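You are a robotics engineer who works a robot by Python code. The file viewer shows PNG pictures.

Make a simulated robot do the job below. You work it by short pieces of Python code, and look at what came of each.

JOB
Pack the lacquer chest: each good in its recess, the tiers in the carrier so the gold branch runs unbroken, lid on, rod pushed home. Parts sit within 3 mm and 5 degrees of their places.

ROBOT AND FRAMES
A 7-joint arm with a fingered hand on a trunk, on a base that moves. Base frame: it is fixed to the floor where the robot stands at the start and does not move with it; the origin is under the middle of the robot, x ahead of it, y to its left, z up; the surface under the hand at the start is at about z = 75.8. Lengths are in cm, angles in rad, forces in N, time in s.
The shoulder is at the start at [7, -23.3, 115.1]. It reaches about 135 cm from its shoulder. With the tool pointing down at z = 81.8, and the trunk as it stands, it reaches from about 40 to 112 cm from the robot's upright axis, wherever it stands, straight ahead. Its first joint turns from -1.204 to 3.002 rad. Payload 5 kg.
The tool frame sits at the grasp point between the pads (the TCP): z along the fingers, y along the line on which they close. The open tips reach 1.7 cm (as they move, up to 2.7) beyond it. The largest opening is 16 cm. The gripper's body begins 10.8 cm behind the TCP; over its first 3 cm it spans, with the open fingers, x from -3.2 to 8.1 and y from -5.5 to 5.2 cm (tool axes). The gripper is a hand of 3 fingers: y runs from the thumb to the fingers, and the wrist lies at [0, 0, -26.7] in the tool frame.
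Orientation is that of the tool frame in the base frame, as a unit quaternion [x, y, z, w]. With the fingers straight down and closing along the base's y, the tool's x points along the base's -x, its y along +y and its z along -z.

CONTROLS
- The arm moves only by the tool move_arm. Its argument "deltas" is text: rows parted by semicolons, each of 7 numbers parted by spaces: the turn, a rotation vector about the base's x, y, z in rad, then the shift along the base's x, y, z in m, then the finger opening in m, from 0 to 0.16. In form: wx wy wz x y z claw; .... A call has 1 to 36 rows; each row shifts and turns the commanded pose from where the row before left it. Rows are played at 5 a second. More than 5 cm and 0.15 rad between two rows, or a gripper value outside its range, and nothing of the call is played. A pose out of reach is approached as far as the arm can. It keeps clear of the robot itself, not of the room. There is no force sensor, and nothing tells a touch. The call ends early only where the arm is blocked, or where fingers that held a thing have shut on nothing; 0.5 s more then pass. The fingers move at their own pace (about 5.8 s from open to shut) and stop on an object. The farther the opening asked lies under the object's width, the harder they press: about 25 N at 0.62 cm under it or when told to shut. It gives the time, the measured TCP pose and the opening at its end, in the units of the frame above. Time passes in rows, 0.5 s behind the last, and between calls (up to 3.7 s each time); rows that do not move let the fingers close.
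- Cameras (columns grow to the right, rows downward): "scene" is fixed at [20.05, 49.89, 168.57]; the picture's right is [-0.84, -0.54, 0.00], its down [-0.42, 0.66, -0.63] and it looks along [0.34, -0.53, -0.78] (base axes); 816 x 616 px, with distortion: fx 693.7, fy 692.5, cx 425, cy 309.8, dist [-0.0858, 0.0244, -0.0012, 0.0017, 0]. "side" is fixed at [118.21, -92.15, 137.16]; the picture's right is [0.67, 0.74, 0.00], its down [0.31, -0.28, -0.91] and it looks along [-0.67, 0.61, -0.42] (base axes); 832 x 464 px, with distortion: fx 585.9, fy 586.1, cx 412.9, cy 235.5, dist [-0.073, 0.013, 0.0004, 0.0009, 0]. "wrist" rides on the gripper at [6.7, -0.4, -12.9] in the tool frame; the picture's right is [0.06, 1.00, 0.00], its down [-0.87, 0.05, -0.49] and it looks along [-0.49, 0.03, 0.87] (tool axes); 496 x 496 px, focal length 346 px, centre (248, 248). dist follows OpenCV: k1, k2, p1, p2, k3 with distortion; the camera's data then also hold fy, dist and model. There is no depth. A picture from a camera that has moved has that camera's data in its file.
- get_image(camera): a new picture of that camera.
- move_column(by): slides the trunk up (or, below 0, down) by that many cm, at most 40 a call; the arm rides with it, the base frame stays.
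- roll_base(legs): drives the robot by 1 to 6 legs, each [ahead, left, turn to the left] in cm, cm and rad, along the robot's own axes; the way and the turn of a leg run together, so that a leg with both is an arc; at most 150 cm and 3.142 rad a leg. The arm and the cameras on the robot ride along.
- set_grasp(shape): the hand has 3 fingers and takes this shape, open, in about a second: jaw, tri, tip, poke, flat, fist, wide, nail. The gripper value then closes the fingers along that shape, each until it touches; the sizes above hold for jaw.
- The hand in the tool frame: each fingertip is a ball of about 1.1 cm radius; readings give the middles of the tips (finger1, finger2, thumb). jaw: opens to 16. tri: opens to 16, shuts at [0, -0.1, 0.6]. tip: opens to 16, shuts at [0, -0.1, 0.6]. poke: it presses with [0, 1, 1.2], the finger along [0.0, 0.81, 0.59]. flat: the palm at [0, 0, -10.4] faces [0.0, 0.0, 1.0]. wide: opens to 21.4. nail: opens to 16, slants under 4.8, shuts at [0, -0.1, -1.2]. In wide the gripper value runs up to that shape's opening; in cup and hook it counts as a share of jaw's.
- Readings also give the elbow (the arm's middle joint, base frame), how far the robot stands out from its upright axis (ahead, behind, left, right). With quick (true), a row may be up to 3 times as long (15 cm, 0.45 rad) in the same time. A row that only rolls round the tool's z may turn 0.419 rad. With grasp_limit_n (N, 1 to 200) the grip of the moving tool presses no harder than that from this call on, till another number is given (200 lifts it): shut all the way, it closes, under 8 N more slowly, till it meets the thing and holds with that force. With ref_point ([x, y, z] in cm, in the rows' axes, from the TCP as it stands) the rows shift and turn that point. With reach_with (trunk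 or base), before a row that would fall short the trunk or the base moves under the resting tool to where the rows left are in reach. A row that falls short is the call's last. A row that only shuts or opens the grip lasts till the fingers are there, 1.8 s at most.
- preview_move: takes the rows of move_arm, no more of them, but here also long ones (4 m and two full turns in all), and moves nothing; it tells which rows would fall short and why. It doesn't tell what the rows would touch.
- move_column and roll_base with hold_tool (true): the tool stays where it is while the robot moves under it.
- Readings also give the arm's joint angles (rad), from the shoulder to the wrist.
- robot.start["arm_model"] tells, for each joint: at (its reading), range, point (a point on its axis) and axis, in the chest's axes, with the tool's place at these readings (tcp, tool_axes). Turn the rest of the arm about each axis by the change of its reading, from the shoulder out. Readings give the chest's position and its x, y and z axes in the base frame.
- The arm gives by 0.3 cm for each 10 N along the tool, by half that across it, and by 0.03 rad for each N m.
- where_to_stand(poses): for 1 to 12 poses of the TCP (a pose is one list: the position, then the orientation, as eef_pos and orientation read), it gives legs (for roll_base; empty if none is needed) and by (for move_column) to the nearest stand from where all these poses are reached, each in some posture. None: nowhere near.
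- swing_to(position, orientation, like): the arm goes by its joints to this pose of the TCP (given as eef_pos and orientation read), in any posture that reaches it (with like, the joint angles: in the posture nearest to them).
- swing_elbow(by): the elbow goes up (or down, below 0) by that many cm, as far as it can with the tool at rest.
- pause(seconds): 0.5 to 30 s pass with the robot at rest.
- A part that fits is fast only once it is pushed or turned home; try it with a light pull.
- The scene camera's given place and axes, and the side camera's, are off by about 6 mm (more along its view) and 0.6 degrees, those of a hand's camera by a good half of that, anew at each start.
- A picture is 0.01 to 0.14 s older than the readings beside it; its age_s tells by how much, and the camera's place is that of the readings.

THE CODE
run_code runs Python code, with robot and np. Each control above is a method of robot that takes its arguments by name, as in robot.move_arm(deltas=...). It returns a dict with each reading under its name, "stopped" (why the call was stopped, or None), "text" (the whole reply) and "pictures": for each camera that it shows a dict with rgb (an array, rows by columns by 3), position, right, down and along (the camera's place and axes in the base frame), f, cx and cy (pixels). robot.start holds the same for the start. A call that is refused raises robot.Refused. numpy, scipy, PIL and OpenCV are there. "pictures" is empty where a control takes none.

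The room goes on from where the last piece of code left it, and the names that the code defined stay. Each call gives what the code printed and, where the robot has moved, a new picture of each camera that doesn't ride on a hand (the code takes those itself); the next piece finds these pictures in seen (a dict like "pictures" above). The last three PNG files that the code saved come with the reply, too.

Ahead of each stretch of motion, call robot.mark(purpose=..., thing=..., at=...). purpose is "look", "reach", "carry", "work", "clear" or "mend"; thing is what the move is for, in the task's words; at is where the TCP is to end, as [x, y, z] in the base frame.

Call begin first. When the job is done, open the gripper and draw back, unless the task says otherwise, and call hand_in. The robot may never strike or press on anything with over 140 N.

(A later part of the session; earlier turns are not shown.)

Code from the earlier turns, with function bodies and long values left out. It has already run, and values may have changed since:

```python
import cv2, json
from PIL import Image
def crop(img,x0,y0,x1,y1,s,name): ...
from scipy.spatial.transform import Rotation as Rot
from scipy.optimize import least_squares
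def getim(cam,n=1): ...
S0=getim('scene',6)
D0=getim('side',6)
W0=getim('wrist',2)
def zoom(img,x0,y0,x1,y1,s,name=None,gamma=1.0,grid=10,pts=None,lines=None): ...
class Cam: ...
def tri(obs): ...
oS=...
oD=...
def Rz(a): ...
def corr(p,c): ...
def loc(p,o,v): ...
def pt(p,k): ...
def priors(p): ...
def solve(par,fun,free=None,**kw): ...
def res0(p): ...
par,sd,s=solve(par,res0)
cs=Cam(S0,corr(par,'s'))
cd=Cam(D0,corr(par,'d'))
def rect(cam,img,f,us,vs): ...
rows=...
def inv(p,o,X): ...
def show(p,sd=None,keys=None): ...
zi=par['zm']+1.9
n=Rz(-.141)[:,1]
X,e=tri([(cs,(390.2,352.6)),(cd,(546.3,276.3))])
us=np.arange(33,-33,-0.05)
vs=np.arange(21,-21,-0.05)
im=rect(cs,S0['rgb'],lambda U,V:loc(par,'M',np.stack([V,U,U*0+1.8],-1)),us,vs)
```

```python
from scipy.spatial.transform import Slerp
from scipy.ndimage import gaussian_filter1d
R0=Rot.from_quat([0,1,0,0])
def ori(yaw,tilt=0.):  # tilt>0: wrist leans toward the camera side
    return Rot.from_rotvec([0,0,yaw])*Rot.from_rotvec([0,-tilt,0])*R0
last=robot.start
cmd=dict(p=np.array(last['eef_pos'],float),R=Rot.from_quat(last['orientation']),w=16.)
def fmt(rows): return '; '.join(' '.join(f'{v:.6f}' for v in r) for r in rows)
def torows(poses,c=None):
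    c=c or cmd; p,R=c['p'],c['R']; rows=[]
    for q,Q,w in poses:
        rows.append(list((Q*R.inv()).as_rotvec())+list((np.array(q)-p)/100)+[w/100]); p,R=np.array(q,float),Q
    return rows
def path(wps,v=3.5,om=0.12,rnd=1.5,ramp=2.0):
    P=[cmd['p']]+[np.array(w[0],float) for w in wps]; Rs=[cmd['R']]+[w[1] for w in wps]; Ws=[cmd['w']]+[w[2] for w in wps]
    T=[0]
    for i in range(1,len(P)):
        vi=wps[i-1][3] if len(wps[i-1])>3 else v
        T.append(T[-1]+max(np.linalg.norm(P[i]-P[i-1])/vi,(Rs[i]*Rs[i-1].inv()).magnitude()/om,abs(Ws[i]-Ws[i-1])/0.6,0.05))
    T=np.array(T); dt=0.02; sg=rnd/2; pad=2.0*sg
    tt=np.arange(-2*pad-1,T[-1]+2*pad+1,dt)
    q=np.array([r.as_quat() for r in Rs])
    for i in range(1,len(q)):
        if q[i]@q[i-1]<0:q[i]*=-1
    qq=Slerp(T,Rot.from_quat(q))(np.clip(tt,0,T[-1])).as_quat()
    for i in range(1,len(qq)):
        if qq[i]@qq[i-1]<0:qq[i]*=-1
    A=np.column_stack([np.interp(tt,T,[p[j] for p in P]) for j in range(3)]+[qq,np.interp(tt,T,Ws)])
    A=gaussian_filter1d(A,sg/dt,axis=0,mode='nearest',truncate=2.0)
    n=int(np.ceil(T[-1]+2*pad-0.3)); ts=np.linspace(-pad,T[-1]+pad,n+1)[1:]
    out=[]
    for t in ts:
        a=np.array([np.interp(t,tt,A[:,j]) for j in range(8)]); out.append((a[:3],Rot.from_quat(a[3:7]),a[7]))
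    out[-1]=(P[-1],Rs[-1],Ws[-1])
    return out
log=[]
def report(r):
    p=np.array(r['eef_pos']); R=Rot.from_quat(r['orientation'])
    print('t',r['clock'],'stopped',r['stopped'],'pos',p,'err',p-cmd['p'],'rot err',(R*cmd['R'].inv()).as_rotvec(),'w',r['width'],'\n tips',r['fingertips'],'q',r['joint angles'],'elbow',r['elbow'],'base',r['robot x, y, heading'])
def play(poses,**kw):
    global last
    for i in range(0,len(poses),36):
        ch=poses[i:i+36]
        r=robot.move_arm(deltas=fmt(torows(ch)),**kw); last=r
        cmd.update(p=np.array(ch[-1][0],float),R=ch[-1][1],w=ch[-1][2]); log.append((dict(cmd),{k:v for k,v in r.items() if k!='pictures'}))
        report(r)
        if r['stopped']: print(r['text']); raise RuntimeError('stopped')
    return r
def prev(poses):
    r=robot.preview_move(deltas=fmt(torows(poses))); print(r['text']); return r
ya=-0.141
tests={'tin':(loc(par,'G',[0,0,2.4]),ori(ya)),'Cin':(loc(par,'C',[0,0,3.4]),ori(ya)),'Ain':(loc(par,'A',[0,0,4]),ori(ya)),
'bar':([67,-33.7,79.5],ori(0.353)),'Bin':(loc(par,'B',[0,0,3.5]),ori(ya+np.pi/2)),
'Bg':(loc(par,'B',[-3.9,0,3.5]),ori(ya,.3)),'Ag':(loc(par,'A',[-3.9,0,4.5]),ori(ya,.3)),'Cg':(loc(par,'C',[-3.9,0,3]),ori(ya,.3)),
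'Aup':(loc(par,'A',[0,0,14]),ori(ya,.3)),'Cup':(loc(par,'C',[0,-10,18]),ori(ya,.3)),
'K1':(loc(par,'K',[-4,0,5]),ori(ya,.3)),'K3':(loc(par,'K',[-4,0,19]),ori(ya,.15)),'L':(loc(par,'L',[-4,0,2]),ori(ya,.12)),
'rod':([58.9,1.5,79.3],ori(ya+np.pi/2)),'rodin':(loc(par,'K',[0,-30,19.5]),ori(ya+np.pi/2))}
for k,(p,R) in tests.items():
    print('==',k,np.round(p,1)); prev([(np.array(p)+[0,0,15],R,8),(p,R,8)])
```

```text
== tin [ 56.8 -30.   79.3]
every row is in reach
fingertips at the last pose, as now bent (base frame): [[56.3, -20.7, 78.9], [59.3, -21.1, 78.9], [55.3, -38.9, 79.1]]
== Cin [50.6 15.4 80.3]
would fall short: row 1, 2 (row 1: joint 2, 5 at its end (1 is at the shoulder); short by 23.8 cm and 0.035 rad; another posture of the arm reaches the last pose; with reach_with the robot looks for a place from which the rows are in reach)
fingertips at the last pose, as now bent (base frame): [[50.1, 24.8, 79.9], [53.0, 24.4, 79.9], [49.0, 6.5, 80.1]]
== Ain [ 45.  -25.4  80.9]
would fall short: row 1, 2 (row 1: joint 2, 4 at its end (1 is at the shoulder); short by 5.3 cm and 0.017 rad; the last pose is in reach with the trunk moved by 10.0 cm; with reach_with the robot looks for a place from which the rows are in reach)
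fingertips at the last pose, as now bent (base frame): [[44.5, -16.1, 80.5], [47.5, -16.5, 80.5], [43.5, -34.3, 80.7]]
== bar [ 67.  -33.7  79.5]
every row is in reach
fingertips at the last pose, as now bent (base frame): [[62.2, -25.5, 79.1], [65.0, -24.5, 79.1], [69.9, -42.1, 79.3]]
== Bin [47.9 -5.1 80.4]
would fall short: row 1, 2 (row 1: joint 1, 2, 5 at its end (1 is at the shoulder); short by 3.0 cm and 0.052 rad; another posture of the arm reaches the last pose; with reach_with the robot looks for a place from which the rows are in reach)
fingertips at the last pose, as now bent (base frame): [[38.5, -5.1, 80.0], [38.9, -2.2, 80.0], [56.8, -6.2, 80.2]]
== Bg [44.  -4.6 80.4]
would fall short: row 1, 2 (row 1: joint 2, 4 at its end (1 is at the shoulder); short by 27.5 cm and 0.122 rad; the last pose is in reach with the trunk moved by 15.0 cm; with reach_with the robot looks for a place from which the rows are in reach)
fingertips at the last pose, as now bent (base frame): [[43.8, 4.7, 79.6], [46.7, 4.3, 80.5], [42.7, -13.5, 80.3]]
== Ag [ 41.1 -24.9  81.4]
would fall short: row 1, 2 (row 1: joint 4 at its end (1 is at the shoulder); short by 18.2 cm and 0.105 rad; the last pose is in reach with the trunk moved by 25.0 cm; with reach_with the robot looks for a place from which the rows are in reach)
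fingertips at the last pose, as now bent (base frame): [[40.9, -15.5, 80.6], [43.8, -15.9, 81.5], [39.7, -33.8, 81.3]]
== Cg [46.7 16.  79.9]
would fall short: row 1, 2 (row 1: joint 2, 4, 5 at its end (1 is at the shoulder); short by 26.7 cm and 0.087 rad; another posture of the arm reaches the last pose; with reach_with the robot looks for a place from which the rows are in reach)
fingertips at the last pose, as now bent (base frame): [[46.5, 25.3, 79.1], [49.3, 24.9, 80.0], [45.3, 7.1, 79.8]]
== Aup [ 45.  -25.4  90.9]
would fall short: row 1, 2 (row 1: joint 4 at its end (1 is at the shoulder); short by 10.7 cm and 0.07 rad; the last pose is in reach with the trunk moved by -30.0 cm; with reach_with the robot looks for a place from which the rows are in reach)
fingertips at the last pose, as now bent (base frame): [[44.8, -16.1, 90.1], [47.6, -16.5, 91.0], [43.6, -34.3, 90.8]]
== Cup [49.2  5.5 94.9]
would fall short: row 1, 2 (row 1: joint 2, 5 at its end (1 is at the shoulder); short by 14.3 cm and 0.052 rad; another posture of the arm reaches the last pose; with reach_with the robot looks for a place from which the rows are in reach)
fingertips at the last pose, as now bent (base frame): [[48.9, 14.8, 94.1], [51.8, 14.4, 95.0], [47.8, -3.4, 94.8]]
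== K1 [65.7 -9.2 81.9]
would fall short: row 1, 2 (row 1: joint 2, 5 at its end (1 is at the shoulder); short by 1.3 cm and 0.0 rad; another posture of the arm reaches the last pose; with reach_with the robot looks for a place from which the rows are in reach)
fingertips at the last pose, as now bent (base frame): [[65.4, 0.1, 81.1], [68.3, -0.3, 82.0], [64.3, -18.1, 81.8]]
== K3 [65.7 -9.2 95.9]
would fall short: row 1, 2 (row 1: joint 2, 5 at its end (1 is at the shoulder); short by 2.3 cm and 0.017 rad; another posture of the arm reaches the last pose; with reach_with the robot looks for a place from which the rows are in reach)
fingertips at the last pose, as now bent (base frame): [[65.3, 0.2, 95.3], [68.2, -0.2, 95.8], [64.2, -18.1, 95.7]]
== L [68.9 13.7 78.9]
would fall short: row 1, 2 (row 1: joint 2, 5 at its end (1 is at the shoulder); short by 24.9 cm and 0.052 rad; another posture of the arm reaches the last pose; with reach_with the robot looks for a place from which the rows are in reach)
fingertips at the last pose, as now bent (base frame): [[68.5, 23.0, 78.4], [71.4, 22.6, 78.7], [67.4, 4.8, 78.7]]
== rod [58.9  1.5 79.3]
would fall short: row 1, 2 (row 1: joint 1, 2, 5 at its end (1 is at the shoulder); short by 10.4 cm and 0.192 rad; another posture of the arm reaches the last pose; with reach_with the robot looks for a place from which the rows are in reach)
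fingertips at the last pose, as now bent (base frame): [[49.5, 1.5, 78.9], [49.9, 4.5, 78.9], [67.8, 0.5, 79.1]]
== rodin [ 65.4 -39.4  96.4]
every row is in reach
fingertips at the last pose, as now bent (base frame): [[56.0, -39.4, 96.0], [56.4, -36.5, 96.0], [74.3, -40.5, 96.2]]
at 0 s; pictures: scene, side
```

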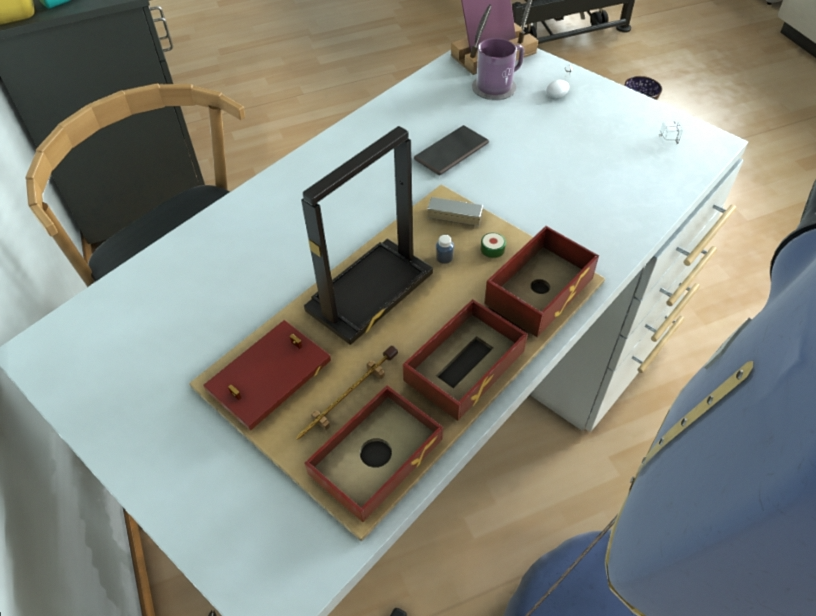

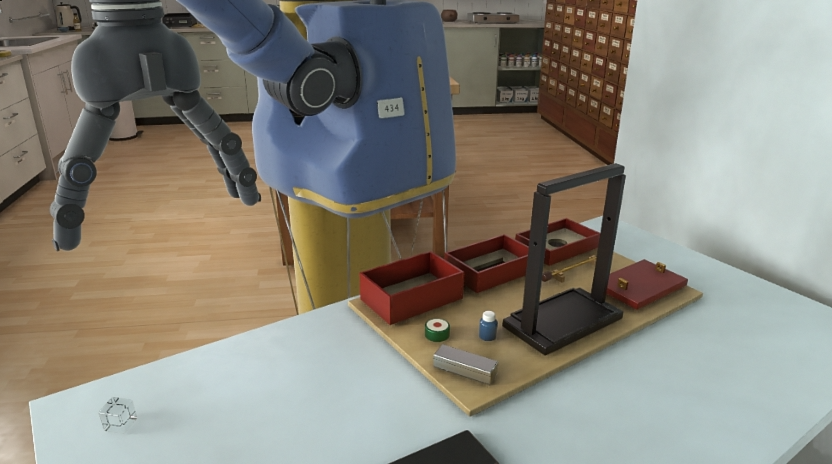

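```python
am=robot.start['arm_model']; q0=np.array(am['at']); QR=np.array(am['range']); JP=np.array(am['point']); JA=np.array(am['axis']); JA/=np.linalg.norm(JA,axis=1)[:,None]
TC=np.array(am['tcp']); TA=np.array(am['tool_axes']).T
def rod_(a,t):
    K=np.array([[0,-a[2],a[1]],[a[2],0,-a[0]],[-a[1],a[0],0]]); return np.eye(3)+np.sin(t)*K+(1-np.cos(t))*K@K
def fk(q):
    R=np.eye(3); t=np.zeros(3); ps=[]; ax=[]
    for i in range(7):
        ps.append(R@JP[i]+t); ax.append(R@JA[i])
        Ri=rod_(JA[i],q[i]-q0[i]); t=t+R@(JP[i]-Ri@JP[i]); R=R@Ri
    p=R@TC+t; ps=np.array(ps); ax=np.array(ax)
    J=np.vstack([np.cross(ax,p-ps).T,ax.T*30])
    return p,R@TA,J,ps
def ik(q,p,R,it=60,k=0.03):
    q=q.copy()
    for i in range(it):
        a,B,J,_=fk(q); e=np.r_[p-a,Rot.from_matrix(R@B.T).as_rotvec()*30]
        n=np.linalg.norm(e)
        if n>6:e*=6/n
        Jp=J.T@np.linalg.inv(J@J.T+0.5*np.eye(6))
        g=np.exp(-(q-QR[:,0])/.25)-np.exp(-(QR[:,1]-q)/.25)
        q=np.clip(q+Jp@e+(np.eye(7)-Jp@J)@g*(k*10 if i<it-4 else 0),QR[:,0],QR[:,1])
    return q,n
def tochest(st,p,R):
    Rb=Rz(st[2]); c=np.array([st[0],st[1],115.16+st[3]])
    return Rb.T@(np.array(p)-c),Rb.T@R.as_matrix()
print(robot.where_to_stand(poses=[list(map(float,p))+list(map(float,R.as_quat())) for k,(p,R) in tests.items() if k not in('tin','K1','Ain')])['text'])
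for st in [(-15,10,0,10),(-15,20,0,15),(-10,20,0,25),(-15,15,0.2,15),(-5,20,0,30),(-20,0,0.3,15)]:
    print(st); q=q0.copy()
    for k,(p,R) in tests.items():
        q,n=ik(q,*tochest(st,p,R)); m=np.minimum(q-QR[:,0],QR[:,1]-q)
        el=Rz(st[2])@fk(q)[3][3]+[st[0],st[1],115+st[3]]
        print('  ',k,round(n,2),np.round(q,2),'margin',round(m.min(),2),m.argmin()+1,np.round(el))
# room
print('table corners',[cs.atz(u,75.8) for u in [(0,347),(747,143),(330,612)]])
print('floor pts side',[cd.atz(u,0) for u in [(289,288),(440,250),(128,140),(600,175)]])
print('floor pts scene',[cs.atz(u,0) for u in [(130,515),(145,612),(507,610),(585,430),(398,610)]])
```

```text
1.56 -0.76  0.36  0.52] margin 0.02 1 [ 35. -45. 142.]
   Bin 3.59 [-1.15  2.57  0.8   2.1  -0.91  0.03  0.03] margin 0.0 1 [ 37. -41. 143.]
   Bg 6.04 [-1.15  2.57  0.81  2.33 -0.99 -0.42  1.83] margin 0.0 1 [ 37. -41. 143.]
   Ag 0.0 [-0.93  2.29  0.4   2.38 -0.75 -0.43  1.35] margin 0.13 4 [ 24. -54. 145.]
   Cg 27.63 [-1.15  2.57  0.89  2.21 -0.97 -0.34  2.17] margin 0.0 1 [ 37. -41. 143.]
   Aup 0.0 [-0.75  2.25  0.47  2.36 -0.89 -0.22  1.35] margin 0.15 4 [ 19. -55. 150.]
   Cup 9.75 [-1.06  2.57  1.05  2.24 -1.14 -0.1   1.92] margin 0.0 2 [ 35. -40. 148.]
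   K1 4.83 [-1.15  2.57  0.78  1.88 -0.86 -0.14  1.42] margin 0.0 1 [ 37. -41. 143.]
   K3 2.24 [-1.03  2.57  0.87  1.82 -1.04  0.2   1.36] margin 0.0 2 [ 35. -41. 148.]
   L 30.54 [-1.15  2.57  0.79  1.69 -0.79  0.12  1.66] margin 0.0 1 [ 37. -41. 143.]
   rod 14.3 [-1.15  2.57  0.8   1.84 -0.86  0.16 -0.02] margin 0.0 1 [ 37. -41. 143.]
   rodin 0.0 [-0.87  2.41  0.48  1.6  -0.98  0.49 -0.7 ] margin 0.16 2 [ 27. -49. 151.]
(-15, 20, 0, 15)
   tin 0.0 [-1.08  2.37  0.34  1.73 -0.67  0.22  0.98] margin 0.07 1 [ 30. -41. 147.]
   Cin 17.36 [-1.15  2.57  0.8   1.99 -0.82  0.02  1.71] margin 0.0 1 [ 37. -31. 148.]
   Ain 0.0 [-0.97  2.27  0.31  2.04 -0.72  0.03  1.07] margin 0.18 1 [ 24. -45. 148.]
   bar 2.28 [-1.15  2.47  0.35  1.44 -0.63  0.42  0.43] margin 0.0 1 [ 34. -36. 146.]
   Bin 0.13 [-1.15  2.54  0.59  2.07 -0.77 -0.01 -0.14] margin 0.0 1 [ 36. -32. 147.]
   Bg 1.2 [-1.15  2.54  0.55  2.3  -0.75 -0.5   1.57] margin 0.0 1 [ 36. -33. 147.]
   Ag 0.0 [-0.88  2.11  0.21  2.27 -0.62 -0.42  1.03] margin 0.24 4 [ 17. -50. 147.]
   Cg 20.88 [-1.15  2.57  0.81  2.22 -0.93 -0.44  1.97] margin 0.0 1 [ 37. -31. 148.]
   Aup 0.0 [-0.69  2.1   0.26  2.27 -0.79 -0.25  1.07] margin 0.25 4 [ 13. -51. 151.]
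   Cup 1.94 [-1.07  2.57  0.9   2.28 -1.05 -0.21  1.76] margin 0.0 2 [ 35. -31. 152.]
   K1 1.65 [-1.15  2.56  0.58  1.85 -0.68 -0.15  1.29] margin 0.0 1 [ 37. -32. 147.]
   K3 0.0 [-1.01  2.51  0.7   1.82 -0.91  0.17  1.24] margin 0.05 2 [ 33. -33. 153.]
   L 24.92 [-1.15  2.57  0.74  1.68 -0.76  0.08  1.52] margin 0.0 1 [ 37. -31. 148.]
   rod 10.41 [-1.15  2.57  0.69  1.82 -0.79  0.13 -0.15] margin 0.0 1 [ 37. -31. 148.]
   rodin 0.0 [-0.92  2.37  0.36  1.48 -0.89  0.51 -0.82] margin 0.2 2 [ 26. -41. 153.]
(-10, 20, 0, 25)
   tin 4.85 [-1.15  2.4   0.25  1.76 -0.48  0.11  1.03] margin 0.0 1 [ 37. -40. 154.]
   Cin 25.57 [-1.15  2.57  0.72  2.04 -0.73 -0.15  1.75] margin 0.0 1 [ 42. -31. 158.]
   Ain 0.0 [-1.13  2.31  0.23  2.04 -0.54 -0.11  1.07] margin 0.02 1 [ 33. -44. 153.]
   bar 11.99 [-1.15  2.46  0.3   1.5  -0.5   0.3   0.48] margin 0.0 1 [ 39. -37. 155.]
   Bin 11.58 [-1.15  2.57  0.5   2.09 -0.64 -0.17 -0.12] margin 0.0 1 [ 42. -32. 157.]
   Bg 16.01 [-1.15  2.57  0.49  2.3  -0.65 -0.7   1.57] margin 0.0 1 [ 42. -32. 157.]
   Ag 0.0 [-1.11  2.16  0.14  2.24 -0.35 -0.58  0.94] margin 0.04 1 [ 27. -49. 151.]
   Cg 31.45 [-1.15  2.57  0.73  2.26 -0.89 -0.65  2.04] margin 0.0 1 [ 42. -31. 158.]
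   Aup 0.0 [-0.87  2.09  0.19  2.28 -0.61 -0.44  1.01] margin 0.23 4 [ 21. -51. 156.]
   Cup 6.56 [-1.15  2.57  0.8   2.32 -0.98 -0.43  1.83] margin 0.0 1 [ 42. -31. 158.]
   K1 12.75 [-1.15  2.57  0.52  1.89 -0.57 -0.3   1.31] margin 0.0 1 [ 42. -32. 157.]
   K3 0.0 [-1.1   2.52  0.62  1.9  -0.79  0.02  1.3 ] margin 0.05 2 [ 40. -34. 159.]
   L 31.22 [-1.15  2.57  0.7   1.75 -0.69 -0.07  1.56] margin 0.0 1 [ 42. -31. 158.]
   rod 19.28 [-1.15  2.57  0.62  1.87 -0.68 -0.02 -0.12] margin 0.0 1 [ 42. -31. 157.]
   rodin 0.0 [-0.99  2.32  0.31  1.59 -0.75  0.38 -0.76] margin 0.17 1 [ 31. -43. 159.]
(-15, 15, 0.2, 15)
   tin 0.0 [-0.92  2.17  0.19  1.86 -0.7   0.13  1.03] margin 0.23 1 [ 32. -45. 147.]
   Cin 10.33 [-1.15  2.57  0.75  2.03 -0.83  0.    1.81] margin 0.0 1 [ 46. -25. 148.]
   Ain 0.0 [-0.79  2.07  0.13  2.15 -0.78 -0.05  1.13] margin 0.36 4 [ 27. -50. 147.]
   bar 0.0 [-1.04  2.27  0.21  1.59 -0.64  0.32  0.49] margin 0.12 1 [ 37. -41. 146.]
   Bin 0.0 [-1.08  2.42  0.46  2.17 -0.74 -0.07 -0.03] margin 0.07 1 [ 42. -33. 148.]
   Bg 0.0 [-1.13  2.45  0.46  2.38 -0.77 -0.57  1.73] margin 0.02 1 [ 44. -31. 146.]
   Ag 0.0 [-0.61  1.85 -0.02  2.37 -0.79 -0.53  1.08] margin 0.14 4 [ 18. -56. 141.]
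   Cg 15.62 [-1.15  2.57  0.77  2.24 -0.97 -0.44  2.1 ] margin 0.0 1 [ 46. -25. 148.]
   Aup 0.0 [-0.35  1.96 -0.09  2.38 -0.87 -0.32  1.16] margin 0.14 4 [ 17. -55. 149.]
   Cup 0.0 [-0.98  2.53  0.77  2.35 -1.03 -0.23  1.92] margin 0.03 2 [ 42. -27. 155.]
   K1 0.0 [-1.08  2.41  0.46  1.95 -0.68 -0.21  1.39] margin 0.07 1 [ 42. -33. 148.]
   K3 0.0 [-0.89  2.37  0.54  1.93 -0.9   0.13  1.35] margin 0.2 2 [ 37. -36. 154.]
   L 15.32 [-1.15  2.57  0.7   1.71 -0.78  0.07  1.59] margin 0.0 1 [ 46. -25. 148.]
   rod 1.85 [-1.15  2.57  0.56  1.91 -0.73  0.09 -0.04] margin 0.0 1 [ 46. -25. 147.]
   rodin 0.0 [-0.67  2.18  0.13  1.64 -0.9   0.43 -0.76] margin 0.38 2 [ 28. -46. 154.]
(-5, 20, 0, 30)
   tin 10.46 [-1.15  2.38  0.22  1.81 -0.42  0.01  1.03] margin 0.0 1 [ 41. -41. 159.]
   Cin 30.7 [-1.15  2.57  0.69  2.11 -0.7  -0.28  1.79] margin 0.0 1 [ 47. -31. 163.]
   Ain 5.66 [-1.15  2.32  0.17  2.07 -0.42 -0.21  1.07] margin 0.0 1 [ 39. -43. 158.]
   bar 15.73 [-1.15  2.43  0.27  1.57 -0.44  0.2   0.49] margin 0.0 1 [ 43. -38. 160.]
   Bin 18.7 [-1.15  2.57  0.48  2.14 -0.61 -0.31 -0.11] margin 0.0 1 [ 47. -32. 162.]
   Bg 25.28 [-1.15  2.57  0.47  2.35 -0.64 -0.87  1.59] margin 0.0 1 [ 47. -32. 162.]
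   Ag 6.99 [-1.15  2.18  0.08  2.24 -0.17 -0.67  0.85] margin 0.0 1 [ 33. -49. 155.]
   Cg 38.83 [-1.15  2.57  0.69  2.33 -0.93 -0.81  2.17] margin 0.0 1 [ 47. -31. 163.]
   Aup 0.0 [-0.97  2.06  0.12  2.31 -0.49 -0.56  0.93] margin 0.18 1 [ 26. -52. 158.]
   Cup 12.2 [-1.15  2.57  0.72  2.38 -0.93 -0.58  1.92] margin 0.0 1 [ 47. -31. 163.]
   K1 18.6 [-1.15  2.56  0.49  1.96 -0.53 -0.42  1.32] margin 0.0 1 [ 47. -32. 162.]
   K3 0.0 [-1.14  2.51  0.56  1.99 -0.73 -0.09  1.34] margin 0.01 1 [ 45. -34. 162.]
   L 34.58 [-1.15  2.57  0.69  1.83 -0.67 -0.19  1.6 ] margin 0.0 1 [ 47. -31. 163.]
   rod 24.31 [-1.15  2.57  0.6   1.95 -0.65 -0.15 -0.09] margin 0.0 1 [ 47. -31. 162.]
   rodin 0.0 [-1.    2.28  0.26  1.67 -0.69  0.28 -0.74] margin 0.15 1 [ 35. -45. 162.]
(-20, 0, 0.3, 15)
   tin 0.0 [-1.    2.27  0.28  1.88 -0.68  0.13  1.26] margin 0.15 1 [ 37. -50. 147.]
   Cin 18.27 [-1.15  2.57  0.78  1.86 -0.81  0.11  1.91] margin 0.0 1 [ 45. -33. 148.]
   Ain 0.0 [-0.94  2.23  0.28  2.16 -0.74 -0.05  1.42] margin 0.21 1 [ 35. -52. 148.]
   bar 0.0 [-1.07  2.33  0.28  1.62 -0.64  0.31  0.68] margin 0.08 1 [ 40. -47. 146.]
   Bin 0.29 [-1.15  2.55  0.59  2.06 -0.77  0.    0.16] margin 0.0 1 [ 45. -35. 147.]
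   Bg 4.81 [-1.15  2.57  0.64  2.27 -0.91 -0.45  1.99] margin 0.0 1 [ 45. -34. 147.]
   Ag 0.0 [-0.96  2.22  0.25  2.39 -0.72 -0.56  1.54] margin 0.13 4 [ 35. -53. 147.]
   Cg 23.05 [-1.15  2.57  0.81  2.07 -0.96 -0.3   2.19] margin 0.0 1 [ 45. -33. 148.]
   Aup 0.0 [-0.71  2.16  0.27  2.39 -0.88 -0.35  1.53] margin 0.12 4 [ 29. -57. 152.]
   Cup 4.07 [-1.11  2.57  0.94  2.17 -1.15 -0.15  2.02] margin 0.0 2 [ 44. -33. 150.]
   K1 0.42 [-1.15  2.53  0.56  1.86 -0.76 -0.16  1.57] margin 0.0 1 [ 44. -36. 147.]
   K3 0.0 [-0.98  2.48  0.65  1.84 -0.94  0.17  1.5 ] margin 0.09 2 [ 40. -39. 153.]
   L 24.06 [-1.15  2.57  0.71  1.55 -0.78  0.16  1.69] margin 0.0 1 [ 45. -33. 148.]
   rod 9.11 [-1.15  2.57  0.66  1.77 -0.78  0.16  0.08] margin 0.0 1 [ 45. -34. 147.]
   rodin 0.0 [-0.72  2.22  0.23  1.7  -0.91  0.4  -0.55] margin 0.34 2 [ 31. -54. 154.]
table corners [array([116.105,  33.575,  75.8  ]), array([ 26.173, -89.188,  75.8  ]), array([43.264, 36.345, 75.8  ])]
floor pts side [array([-95.273,  25.288,   0.   ]), array([-76.796, 106.113,   0.   ]), array([-414.106,   55.741,    0.   ]), array([-86.562, 279.709,   0.   ])]
floor pts scene [array([119.694,  34.625,   0.   ]), array([98.71, 49.64,  0.  ]), array([27.691,  2.287,  0.   ]), array([ 32.643, -51.318,   0.   ]), array([49.173, 16.059,  0.   ])]
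at 0 s; pictures: scene, side
```

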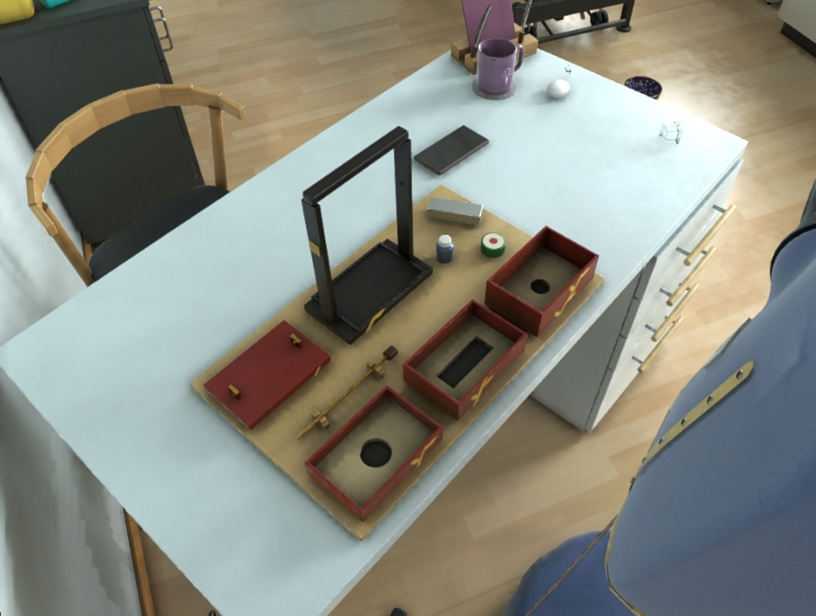

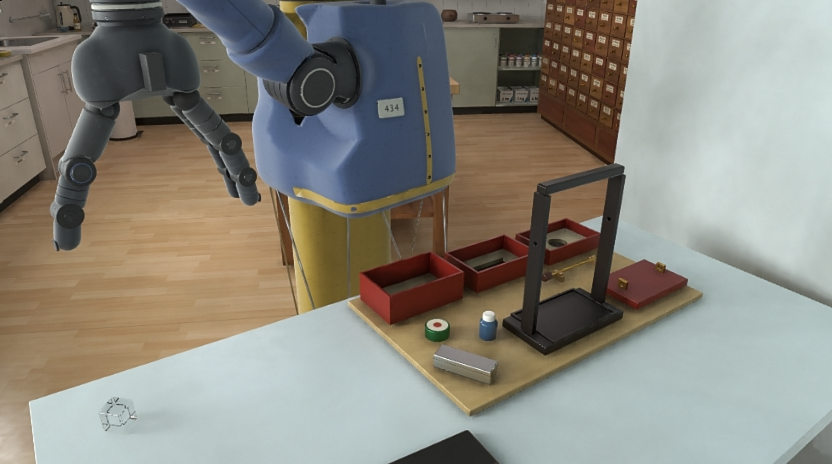

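```python
tests['pre']=(np.array([56,-30,98]),ori(ya))
tests['Lup']=(loc(par,'K',[-15,10,21]),ori(ya,.12))
def score(st,verbose=False):
    q=q0.copy(); ms=[]
    for k,(p,R) in tests.items():
        q,n=ik(q,*tochest(st,p,R),it=35); m=np.minimum(q-QR[:,0],QR[:,1]-q); ms.append(m.min()-0.02*n)
        if verbose: print('  ',k,round(n,2),np.round(q,2),'margin',round(m.min(),2),m.argmin()+1,np.round(Rz(st[2])@fk(q)[3][3]+[st[0],st[1],115+st[3]]))
    return min(ms)
import time,itertools
t=time.time(); res=[]
for st in itertools.product([-12,-20,-28],[0,12,24],[0.4,0.6,0.8],[0,10]):
    res.append((score(st),st))
    if time.time()-t>50: break
res.sort(reverse=True)
print(len(res)); print([(round(float(a),2),b) for a,b in res[:30]])
print(robot.where_to_stand(poses=[list(map(float,p))+list(map(float,R.as_quat())) for k,(p,R) in tests.items() if k not in('tin','K1','Ain','pre','Lup')])['text'])
```

```text
54
[(0.13, (-28, 12, 0.6, 0)), (0.11, (-28, 24, 0.4, 0)), (0.09, (-28, 24, 0.8, 10)), (0.09, (-28, 24, 0.8, 0)), (0.05, (-20, 24, 0.4, 0)), (0.05, (-28, 0, 0.8, 0)), (0.04, (-28, 0, 0.6, 0)), (0.01, (-28, 24, 0.6, 0)), (0.01, (-20, 24, 0.8, 10)), (-0.01, (-20, 12, 0.8, 10)), (-0.02, (-28, 12, 0.4, 0)), (-0.03, (-28, 12, 0.8, 0)), (-0.04, (-20, 0, 0.6, 10)), (-0.04, (-20, 24, 0.6, 0)), (-0.05, (-28, 0, 0.6, 10)), (-0.05, (-20, 24, 0.8, 0)), (-0.05, (-20, 12, 0.6, 0)), (-0.1, (-20, 12, 0.6, 10)), (-0.12, (-20, 0, 0.6, 0)), (-0.13, (-28, 12, 0.4, 10)), (-0.14, (-28, 0, 0.8, 10)), (-0.16, (-12, 24, 0.4, 0)), (-0.16, (-20, 0, 0.8, 0)), (-0.16, (-12, 24, 0.6, 10)), (-0.17, (-20, 0, 0.4, 0)), (-0.19, (-12, 12, 0.6, 10)), (-0.2, (-20, 0, 0.8, 10)), (-0.21, (-20, 24, 0.6, 10)), (-0.21, (-12, 24, 0.4, 10)), (-0.22, (-12, 24, 0.6, 0))]
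legs: [[-15.0, 0.0, 0.0]]
by: 0.0
at 0 s; pictures: scene, side
```

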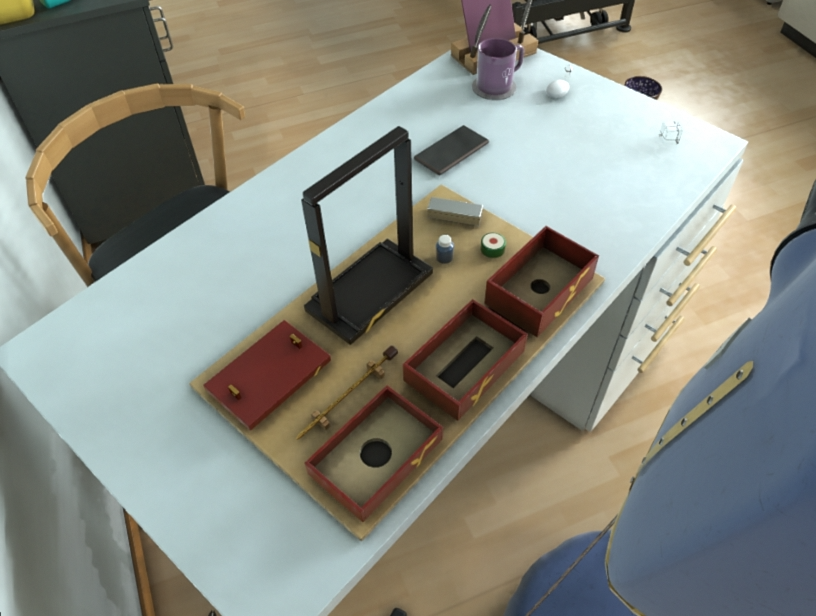

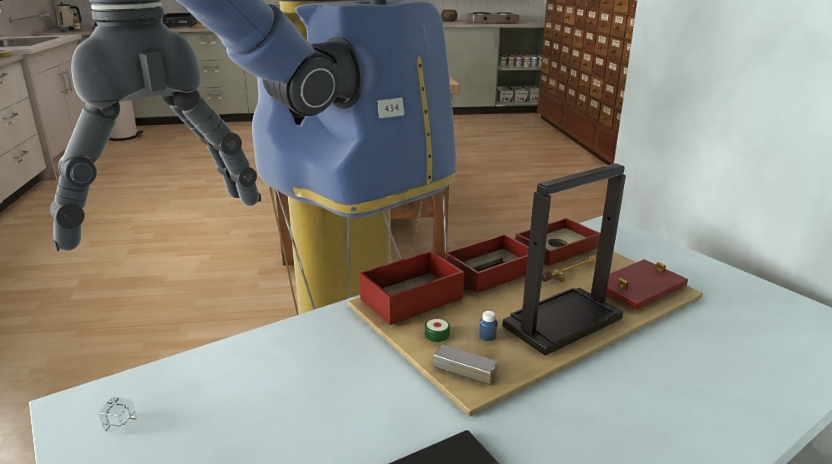

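```python
score((-28,12,0.6,0),True)
t=time.time(); res=[]
for st in itertools.product([-24,-30,-36],[10,20,30],[0.45,0.6,0.75],[-8,0,8]):
    res.append((score(st),st))
    if time.time()-t>70: break
res.sort(reverse=True)
print(len(res)); print([(round(float(a),2),b) for a,b in res[:30]])
score(res[0][1],True)
zoom(D0['rgb'],220,0,660,330,3.3,'a.png',0.8,20);
```

```text
tin 0.0 [-0.05  2.04 -0.56  1.78 -0.88  0.35  0.94] margin 0.53 2 [ 23. -42. 139.]
   Cin 0.0 [-0.82  2.32  0.46  2.   -0.92  0.25  1.72] margin 0.25 2 [ 38. -18. 140.]
   Ain 0.0 [ 0.21  2.1  -0.74  2.09 -0.9   0.22  1.08] margin 0.42 4 [ 16. -46. 141.]
   bar 0.0 [-0.37  2.04 -0.34  1.47 -0.86  0.5   0.34] margin 0.53 2 [ 29. -38. 137.]
   Bin 0.0 [-0.37  2.09 -0.04  2.13 -0.94  0.19 -0.12] margin 0.39 4 [ 29. -35. 140.]
   Bg 0.0 [-0.31  2.08 -0.08  2.38 -0.95 -0.24  1.63] margin 0.13 4 [ 28. -37. 140.]
   Ag 0.0 [ 0.5   2.14 -1.    2.35 -0.81 -0.18  1.13] margin 0.17 4 [  8. -50. 141.]
   Cg 0.0 [-0.84  2.36  0.51  2.23 -1.01 -0.16  1.96] margin 0.21 2 [ 39. -16. 141.]
   Aup 0.0 [ 0.55  2.2  -0.83  2.28 -0.96  0.02  1.13] margin 0.24 4 [  5. -50. 143.]
   Cup 0.0 [-0.35  2.25  0.26  2.26 -1.08  0.09  1.73] margin 0.25 4 [ 27. -30. 148.]
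   K1 0.0 [-0.46  2.06  0.03  1.88 -0.9  -0.01  1.27] margin 0.51 2 [ 31. -35. 137.]
   K3 0.0 [-0.31  2.21  0.    1.78 -1.01  0.38  1.21] margin 0.36 2 [ 27. -32. 146.]
   L 0.0 [-0.94  2.37  0.44  1.63 -0.87  0.29  1.49] margin 0.19 2 [ 41. -14. 137.]
   rod 0.0 [-0.7   2.2   0.22  1.85 -0.9   0.3  -0.15] margin 0.37 2 [ 36. -26. 139.]
   rodin 0.0 [-0.15  2.21 -0.54  1.44 -0.93  0.72 -0.85] margin 0.36 2 [ 23. -37. 147.]
   pre 0.0 [ 0.09  2.25 -0.54  1.78 -1.01  0.58  0.9 ] margin 0.32 2 [ 16. -40. 149.]
   Lup 0.0 [-0.34  2.26  0.19  1.99 -1.06  0.38  1.48] margin 0.31 2 [ 27. -30. 148.]
81
[(0.27, (-36, 30, 0.6, -8)), (0.24, (-36, 10, 0.75, -8)), (0.22, (-36, 20, 0.75, -8)), (0.22, (-30, 30, 0.6, -8)), (0.21, (-36, 30, 0.75, 0)), (0.21, (-30, 30, 0.45, -8)), (0.21, (-36, 20, 0.6, -8)), (0.19, (-30, 30, 0.75, 8)), (0.18, (-36, 30, 0.75, -8)), (0.17, (-30, 20, 0.6, -8)), (0.16, (-30, 10, 0.6, -8)), (0.15, (-30, 10, 0.6, 0)), (0.15, (-36, 30, 0.45, -8)), (0.14, (-30, 20, 0.75, -8)), (0.14, (-24, 30, 0.45, -8)), (0.13, (-30, 30, 0.75, 0)), (0.13, (-36, 30, 0.45, 0)), (0.12, (-36, 20, 0.6, 0)), (0.12, (-30, 20, 0.45, -8)), (0.12, (-24, 30, 0.75, 8)), (0.11, (-30, 30, 0.45, 0)), (0.11, (-30, 10, 0.75, -8)), (0.11, (-36, 10, 0.6, -8)), (0.11, (-30, 20, 0.45, 0)), (0.11, (-24, 20, 0.45, 0)), (0.11, (-30, 30, 0.75, -8)), (0.1, (-36, 10, 0.6, 0)), (0.1, (-36, 10, 0.75, 0)), (0.09, (-24, 20, 0.45, -8)), (0.08, (-24, 30, 0.6, -8))]
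   tin 0.0 [-0.16  2.09 -0.64  1.34 -0.86  0.67  0.63] margin 0.48 2 [ 16. -22. 132.]
   Cin 0.0 [-0.46  2.2   0.11  1.88 -0.99  0.41  1.35] margin 0.37 2 [ 23. -12. 136.]
   Ain 0.0 [ 0.21  2.18 -0.87  1.72 -0.89  0.51  0.73] margin 0.38 2 [  6. -26. 137.]
   bar 0.0 [-0.63  2.1  -0.46  0.96 -0.68  0.96  0.17] margin 0.47 2 [ 25. -15. 127.]
   Bin 0.0 [-0.05  2.16 -0.44  1.87 -0.93  0.43 -0.51] margin 0.41 2 [ 13. -21. 137.]
   Bg 0.0 [ 0.32  2.11 -0.66  2.15 -0.93  0.01  1.15] margin 0.36 4 [  5. -29. 134.]
   Ag 0.0 [ 0.67  2.23 -1.12  1.99 -0.84  0.13  0.76] margin 0.33 2 [ -7. -34. 133.]
   Cg 0.0 [-0.34  2.13  0.08  2.16 -1.01 -0.02  1.53] margin 0.36 4 [ 20. -16. 135.]
   Aup 0.0 [ 0.6   2.26 -0.93  1.88 -0.96  0.28  0.73] margin 0.3 2 [ -6. -32. 136.]
   Cup 0.0 [ 0.07  2.22 -0.19  2.05 -1.06  0.25  1.28] margin 0.34 2 [  9. -21. 141.]
   K1 0.0 [-0.19  2.05 -0.27  1.59 -0.88  0.23  0.93] margin 0.51 2 [ 17. -22. 132.]
   K3 0.0 [-0.25  2.25 -0.24  1.42 -0.99  0.63  0.85] margin 0.31 2 [ 17. -14. 140.]
   L 0.0 [-0.75  2.26  0.22  1.45 -0.91  0.45  1.17] margin 0.3 2 [ 29.  -5. 132.]
   rod 0.0 [-0.44  2.18 -0.1   1.62 -0.92  0.51 -0.49] margin 0.39 2 [ 22. -14. 134.]
   rodin 0.0 [-0.54  2.21 -0.7   0.81 -0.66  1.25 -0.98] margin 0.36 2 [ 24. -13. 133.]
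   pre 0.0 [-0.12  2.29 -0.68  1.29 -0.96  0.91  0.54] margin 0.27 2 [ 13. -17. 142.]
   Lup 0.0 [-0.13  2.29 -0.15  1.72 -1.07  0.56  1.07] margin 0.28 2 [ 13. -15. 143.]
at 0 s; pictures: a.png
```

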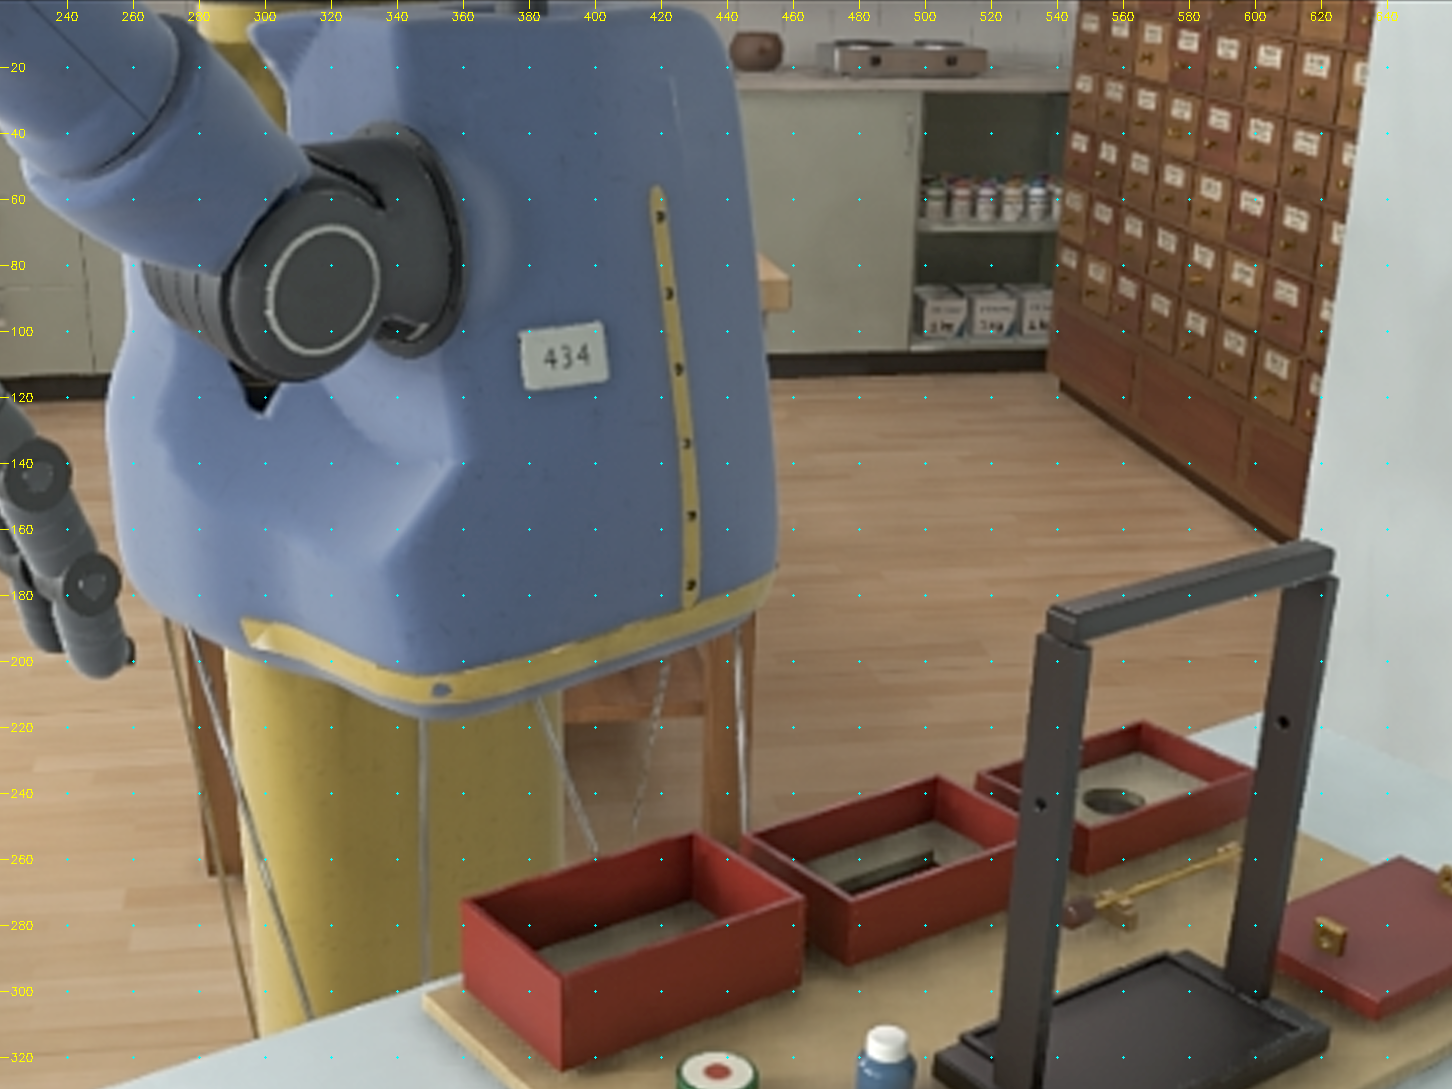

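```python
views=[]
def snap(name,n=3):
    r=robot.get_image(camera='wrist')
    v=dict(name=name,W=getim('wrist',n),S=getim('scene',n),D=getim('side',n),cmd=dict(cmd),read={k:x for k,x in last.items() if k!='pictures'})
    views.append(v); return v
views.append(dict(name='start',W=W0,S=S0,D=D0,cmd=dict(cmd),read={k:x for k,x in last.items() if k!='pictures'}))
def sync(r):
    global last
    last=r; cmd.update(p=np.array(r['eef_pos'],float),R=Rot.from_quat(r['orientation'])); report(r)
robot.mark(purpose='reach',thing='green tin (good)',at=[59.5,-9.1,114.8])
r=robot.roll_base(legs=[[-26.6,27.4,0.6]]); sync(r); print(r['text'])
v=snap('stand')
zoom(v['W']['rgb'],0,0,496,496,2.6,'a.png',0.75,50);
```

```text
t 2.9 stopped None pos [ 58.71  -7.06 114.98] err [0. 0. 0.] rot err [0. 0. 0.] w 16.0 
 tips [[1.49, 9.01, 0.54], [-1.53, 8.96, 0.62], [-0.1, -9.12, 0.54]] q [-0.173, 2.335, 0.007, 1.543, -1.365, 0.752, 0.127] elbow [17.37, -23.49, 152.5] base [-33.65, 18.76, 0.606]
clock: 2.9
eef_pos: [58.71, -7.06, 114.98]
orientation: [-0.301, 0.954, 0.0, -0.002]
width: 16.0
shape: jaw
fingertips: [[1.49, 9.01, 0.54], [-1.53, 8.96, 0.62], [-0.1, -9.12, 0.54]]
joint angles: [-0.173, 2.335, 0.007, 1.543, -1.365, 0.752, 0.127]
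elbow: [17.37, -23.49, 152.5]
trunk travel left (down, up): [-54.1, 39.9]
robot x, y, heading: [-33.65, 18.76, 0.606]
stands out: [65.4, 28.0, 28.0, 85.0]
chest position: [-33.14, 18.46, 115.09]
chest axes: [[0.8185, 0.5746, -0.0025], [-0.5745, 0.8185, 0.0055], [0.0051, -0.003, 1.0]]
at 3 s; pictures: scene, side, a.png
```

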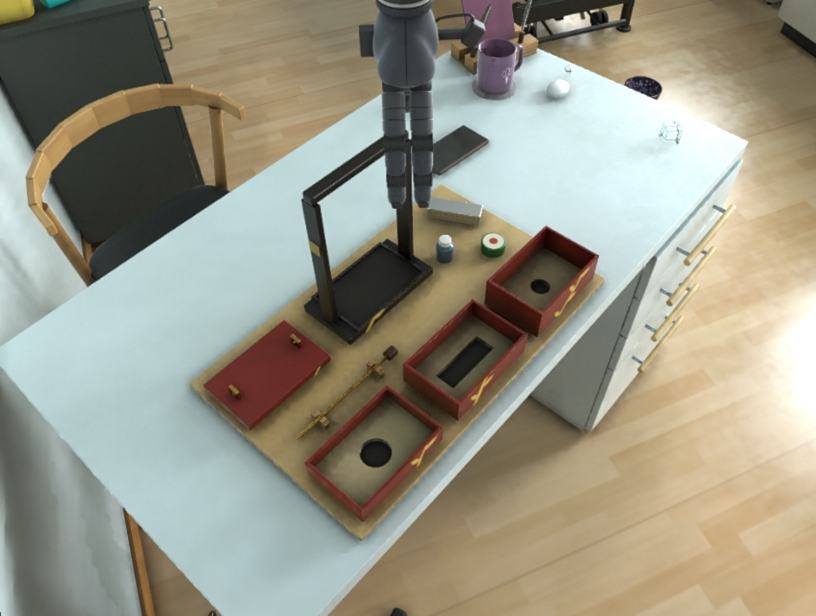

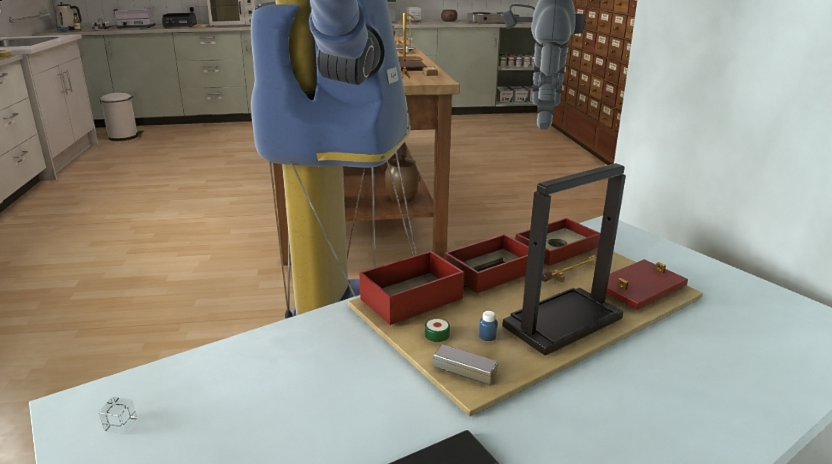

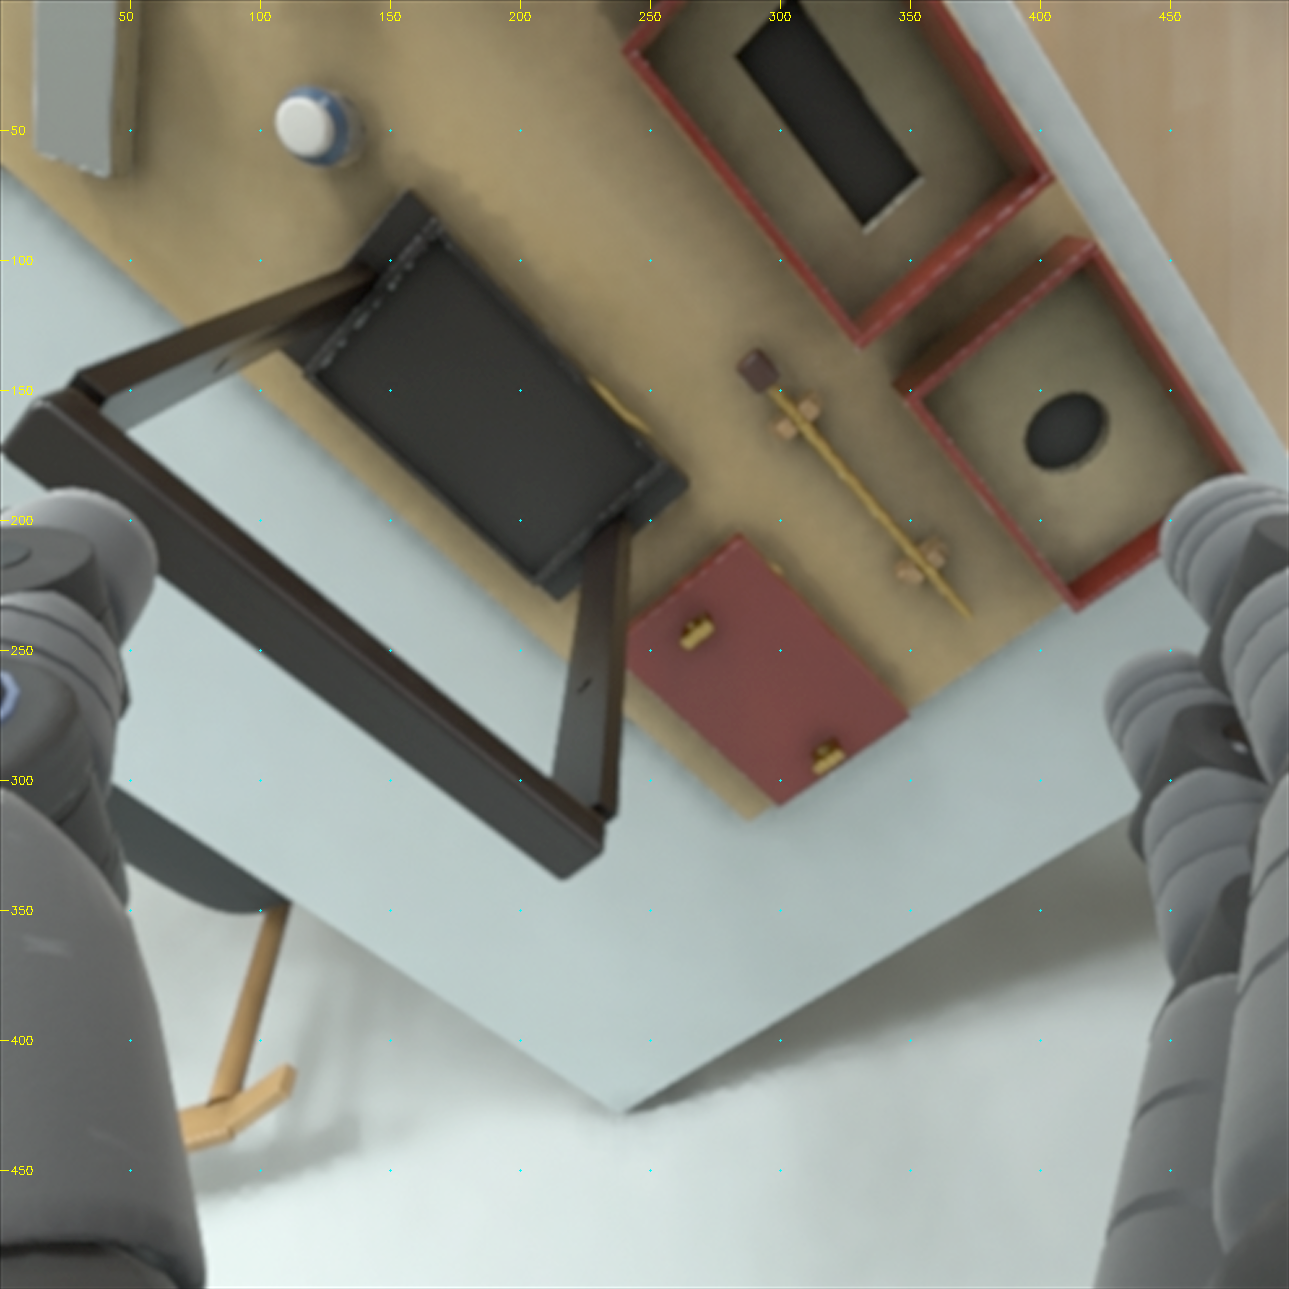

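```python
def unz(d,x0,y0,s): return {k:((X+0.5)/s+x0-0.5,(Y+0.5)/s+y0-0.5) for k,(X,Y) in d.items()}
oW={}
oW[1]=unz({('B',1,-1,'t'):(621,50),('B',1,1,'t'):(862,349),('B',-1,1,'t'):(1054,180),('C',1,-1,'t'):(901,401),('C',-1,-1,'t'):(1095,241),('C',1,1,'t'):(1077,613),
('L',-1,-1,'t'):(741,534),('L',-1,1,'t'):(911,715),('L',1,1,'t'):(780,807),('M',1,1,'t'):(750,822),('T',1,1,'t'):(563,882),('T',-1,1,'t'):(604,851),('T',1,-1,'t'):(-1,450),('T',-1,-1,'t'):(31,405),
('K',-1,-1,'t'):(409,189),('K',-1,1,'t'):(690,484),('K',1,1,'t'):(558,602),('F',0,0,'t'):(304,125)},0,0,2.6)
def wcam(p,i):
    c=np.array(corr(p,'w'))+np.array([p.get(f'v{i}_{j}',0.) for j in range(6)])
    return Cam(views[i]['W'],c)
extra=[]
def res1(p):
    r=res0(p)
    for i,o in oW.items():
        c=wcam(p,i)
        for k,v in o.items(): r+=list((c.proj(pt(p,k))-v)/0.5)
        r+=list(np.array([p[f'v{i}_{j}'] for j in range(6)])/np.array([.05,.05,.05,.0015,.0015,.0015]))
    for e in extra: r+=list(e(p))
    return r
def refit(verbose=True):
    global par,sd,cs,cd
    for i in oW:
        for j in range(6): par.setdefault(f'v{i}_{j}',0.)
    par,sd,s=solve(par,res1,loss='soft_l1',f_scale=2)
    cs=Cam(S0,corr(par,'s')); cd=Cam(D0,corr(par,'d'))
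    print('rms',np.sqrt(np.mean(s.fun**2))); show(par,sd,[k for k in par if k[0]!='v'])
    for i,o in oW.items():
        c=wcam(par,i); print(i,np.array([par[f'v{i}_{j}'] for j in range(6)])*[1,1,1,1e3,1e3,1e3],[(k,np.round(c.proj(pt(par,k))-v,1)) for k,v in o.items() if np.linalg.norm(c.proj(pt(par,k))-v)>1.0])
refit()
print({k:x for k,x in v['W'].items() if k!='rgb'})
zoom(v['S']['rgb'],330,0,510,220,6,'a.png',0.6)
zoom(v['D']['rgb'],490,0,610,140,8,'b.png',0.6);
```

```text
rms 0.9212858592297863
zm=76.984(0.168), tm=1.123(0.107), W=10.875(0.045), Ln=16.886(0.065), foot=0.456(0.049), hA=5.972(0.052), hB=4.514(0.051), hC=3.483(0.054), hL=1.346(0.054), Ax=44.872(0.200), Ay=-25.637(0.198), Aa=-0.140(0.003), Bx=47.769(0.196), By=-5.328(0.184), Ba=-0.142(0.003), Cx=50.439(0.204), Cy=15.246(0.201), Ca=-0.139(0.003), Lx=72.726(0.203), Ly=12.951(0.201), La=-0.142(0.003), Mx=59.631(0.192), My=-7.048(0.184), Ma=-0.140(0.002), MW=37.827(0.150), ML=61.926(0.234), Kx=69.523(0.188), Ky=-9.918(0.179), Ka=-0.139(0.003), KW=10.776(0.058), KL=20.630(0.087), Kh=1.491(0.051), TW=1.807(0.042), TL=19.367(0.086), Th=28.875(0.115), Gx=56.698(0.203), Gy=-30.233(0.210), Gh=2.271(0.077), Fx=62.904(0.195), Fy=-23.735(0.197), Fh=4.684(0.082), s0=0.151(0.254), s1=-0.067(0.217), s2=-0.323(0.407), s3=-0.009(0.002), s4=-0.002(0.002), s5=-0.006(0.002), d0=-0.215(0.282), d1=0.139(0.199), d2=-0.086(0.425), d3=-0.002(0.002), d4=0.003(0.002), d5=-0.004(0.001), w0=0.026(0.171), w1=0.039(0.159), w2=0.511(0.217), w3=0.004(0.002), w4=-0.006(0.002), w5=-0.002(0.002)
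1 [ 0.002  0.003  0.009  0.701 -0.953 -0.431] [(('B', -1, 1, 't'), array([ 0.9, -0.5])), (('C', 1, -1, 't'), array([ 1.6, -0.4])), (('L', -1, -1, 't'), array([0.2, 1.5])), (('T', 1, -1, 't'), array([-0.1,  1. ])), (('T', -1, -1, 't'), array([ 1.6, -1.1])), (('K', -1, -1, 't'), array([-1.1, -0.2]))]
{'position': array([ 53.65, -11.41, 127.85]), 'right': array([-0.625,  0.781,  0.   ]), 'down': array([0.681, 0.545, 0.49 ]), 'along': array([ 0.382,  0.306, -0.872]), 'f': 345.7, 'cx': 248.0, 'cy': 248.0, 'age_s': 0.035, 'noise': np.float64(1.799343035803245)}
at 3 s; pictures: a.png, b.png
```

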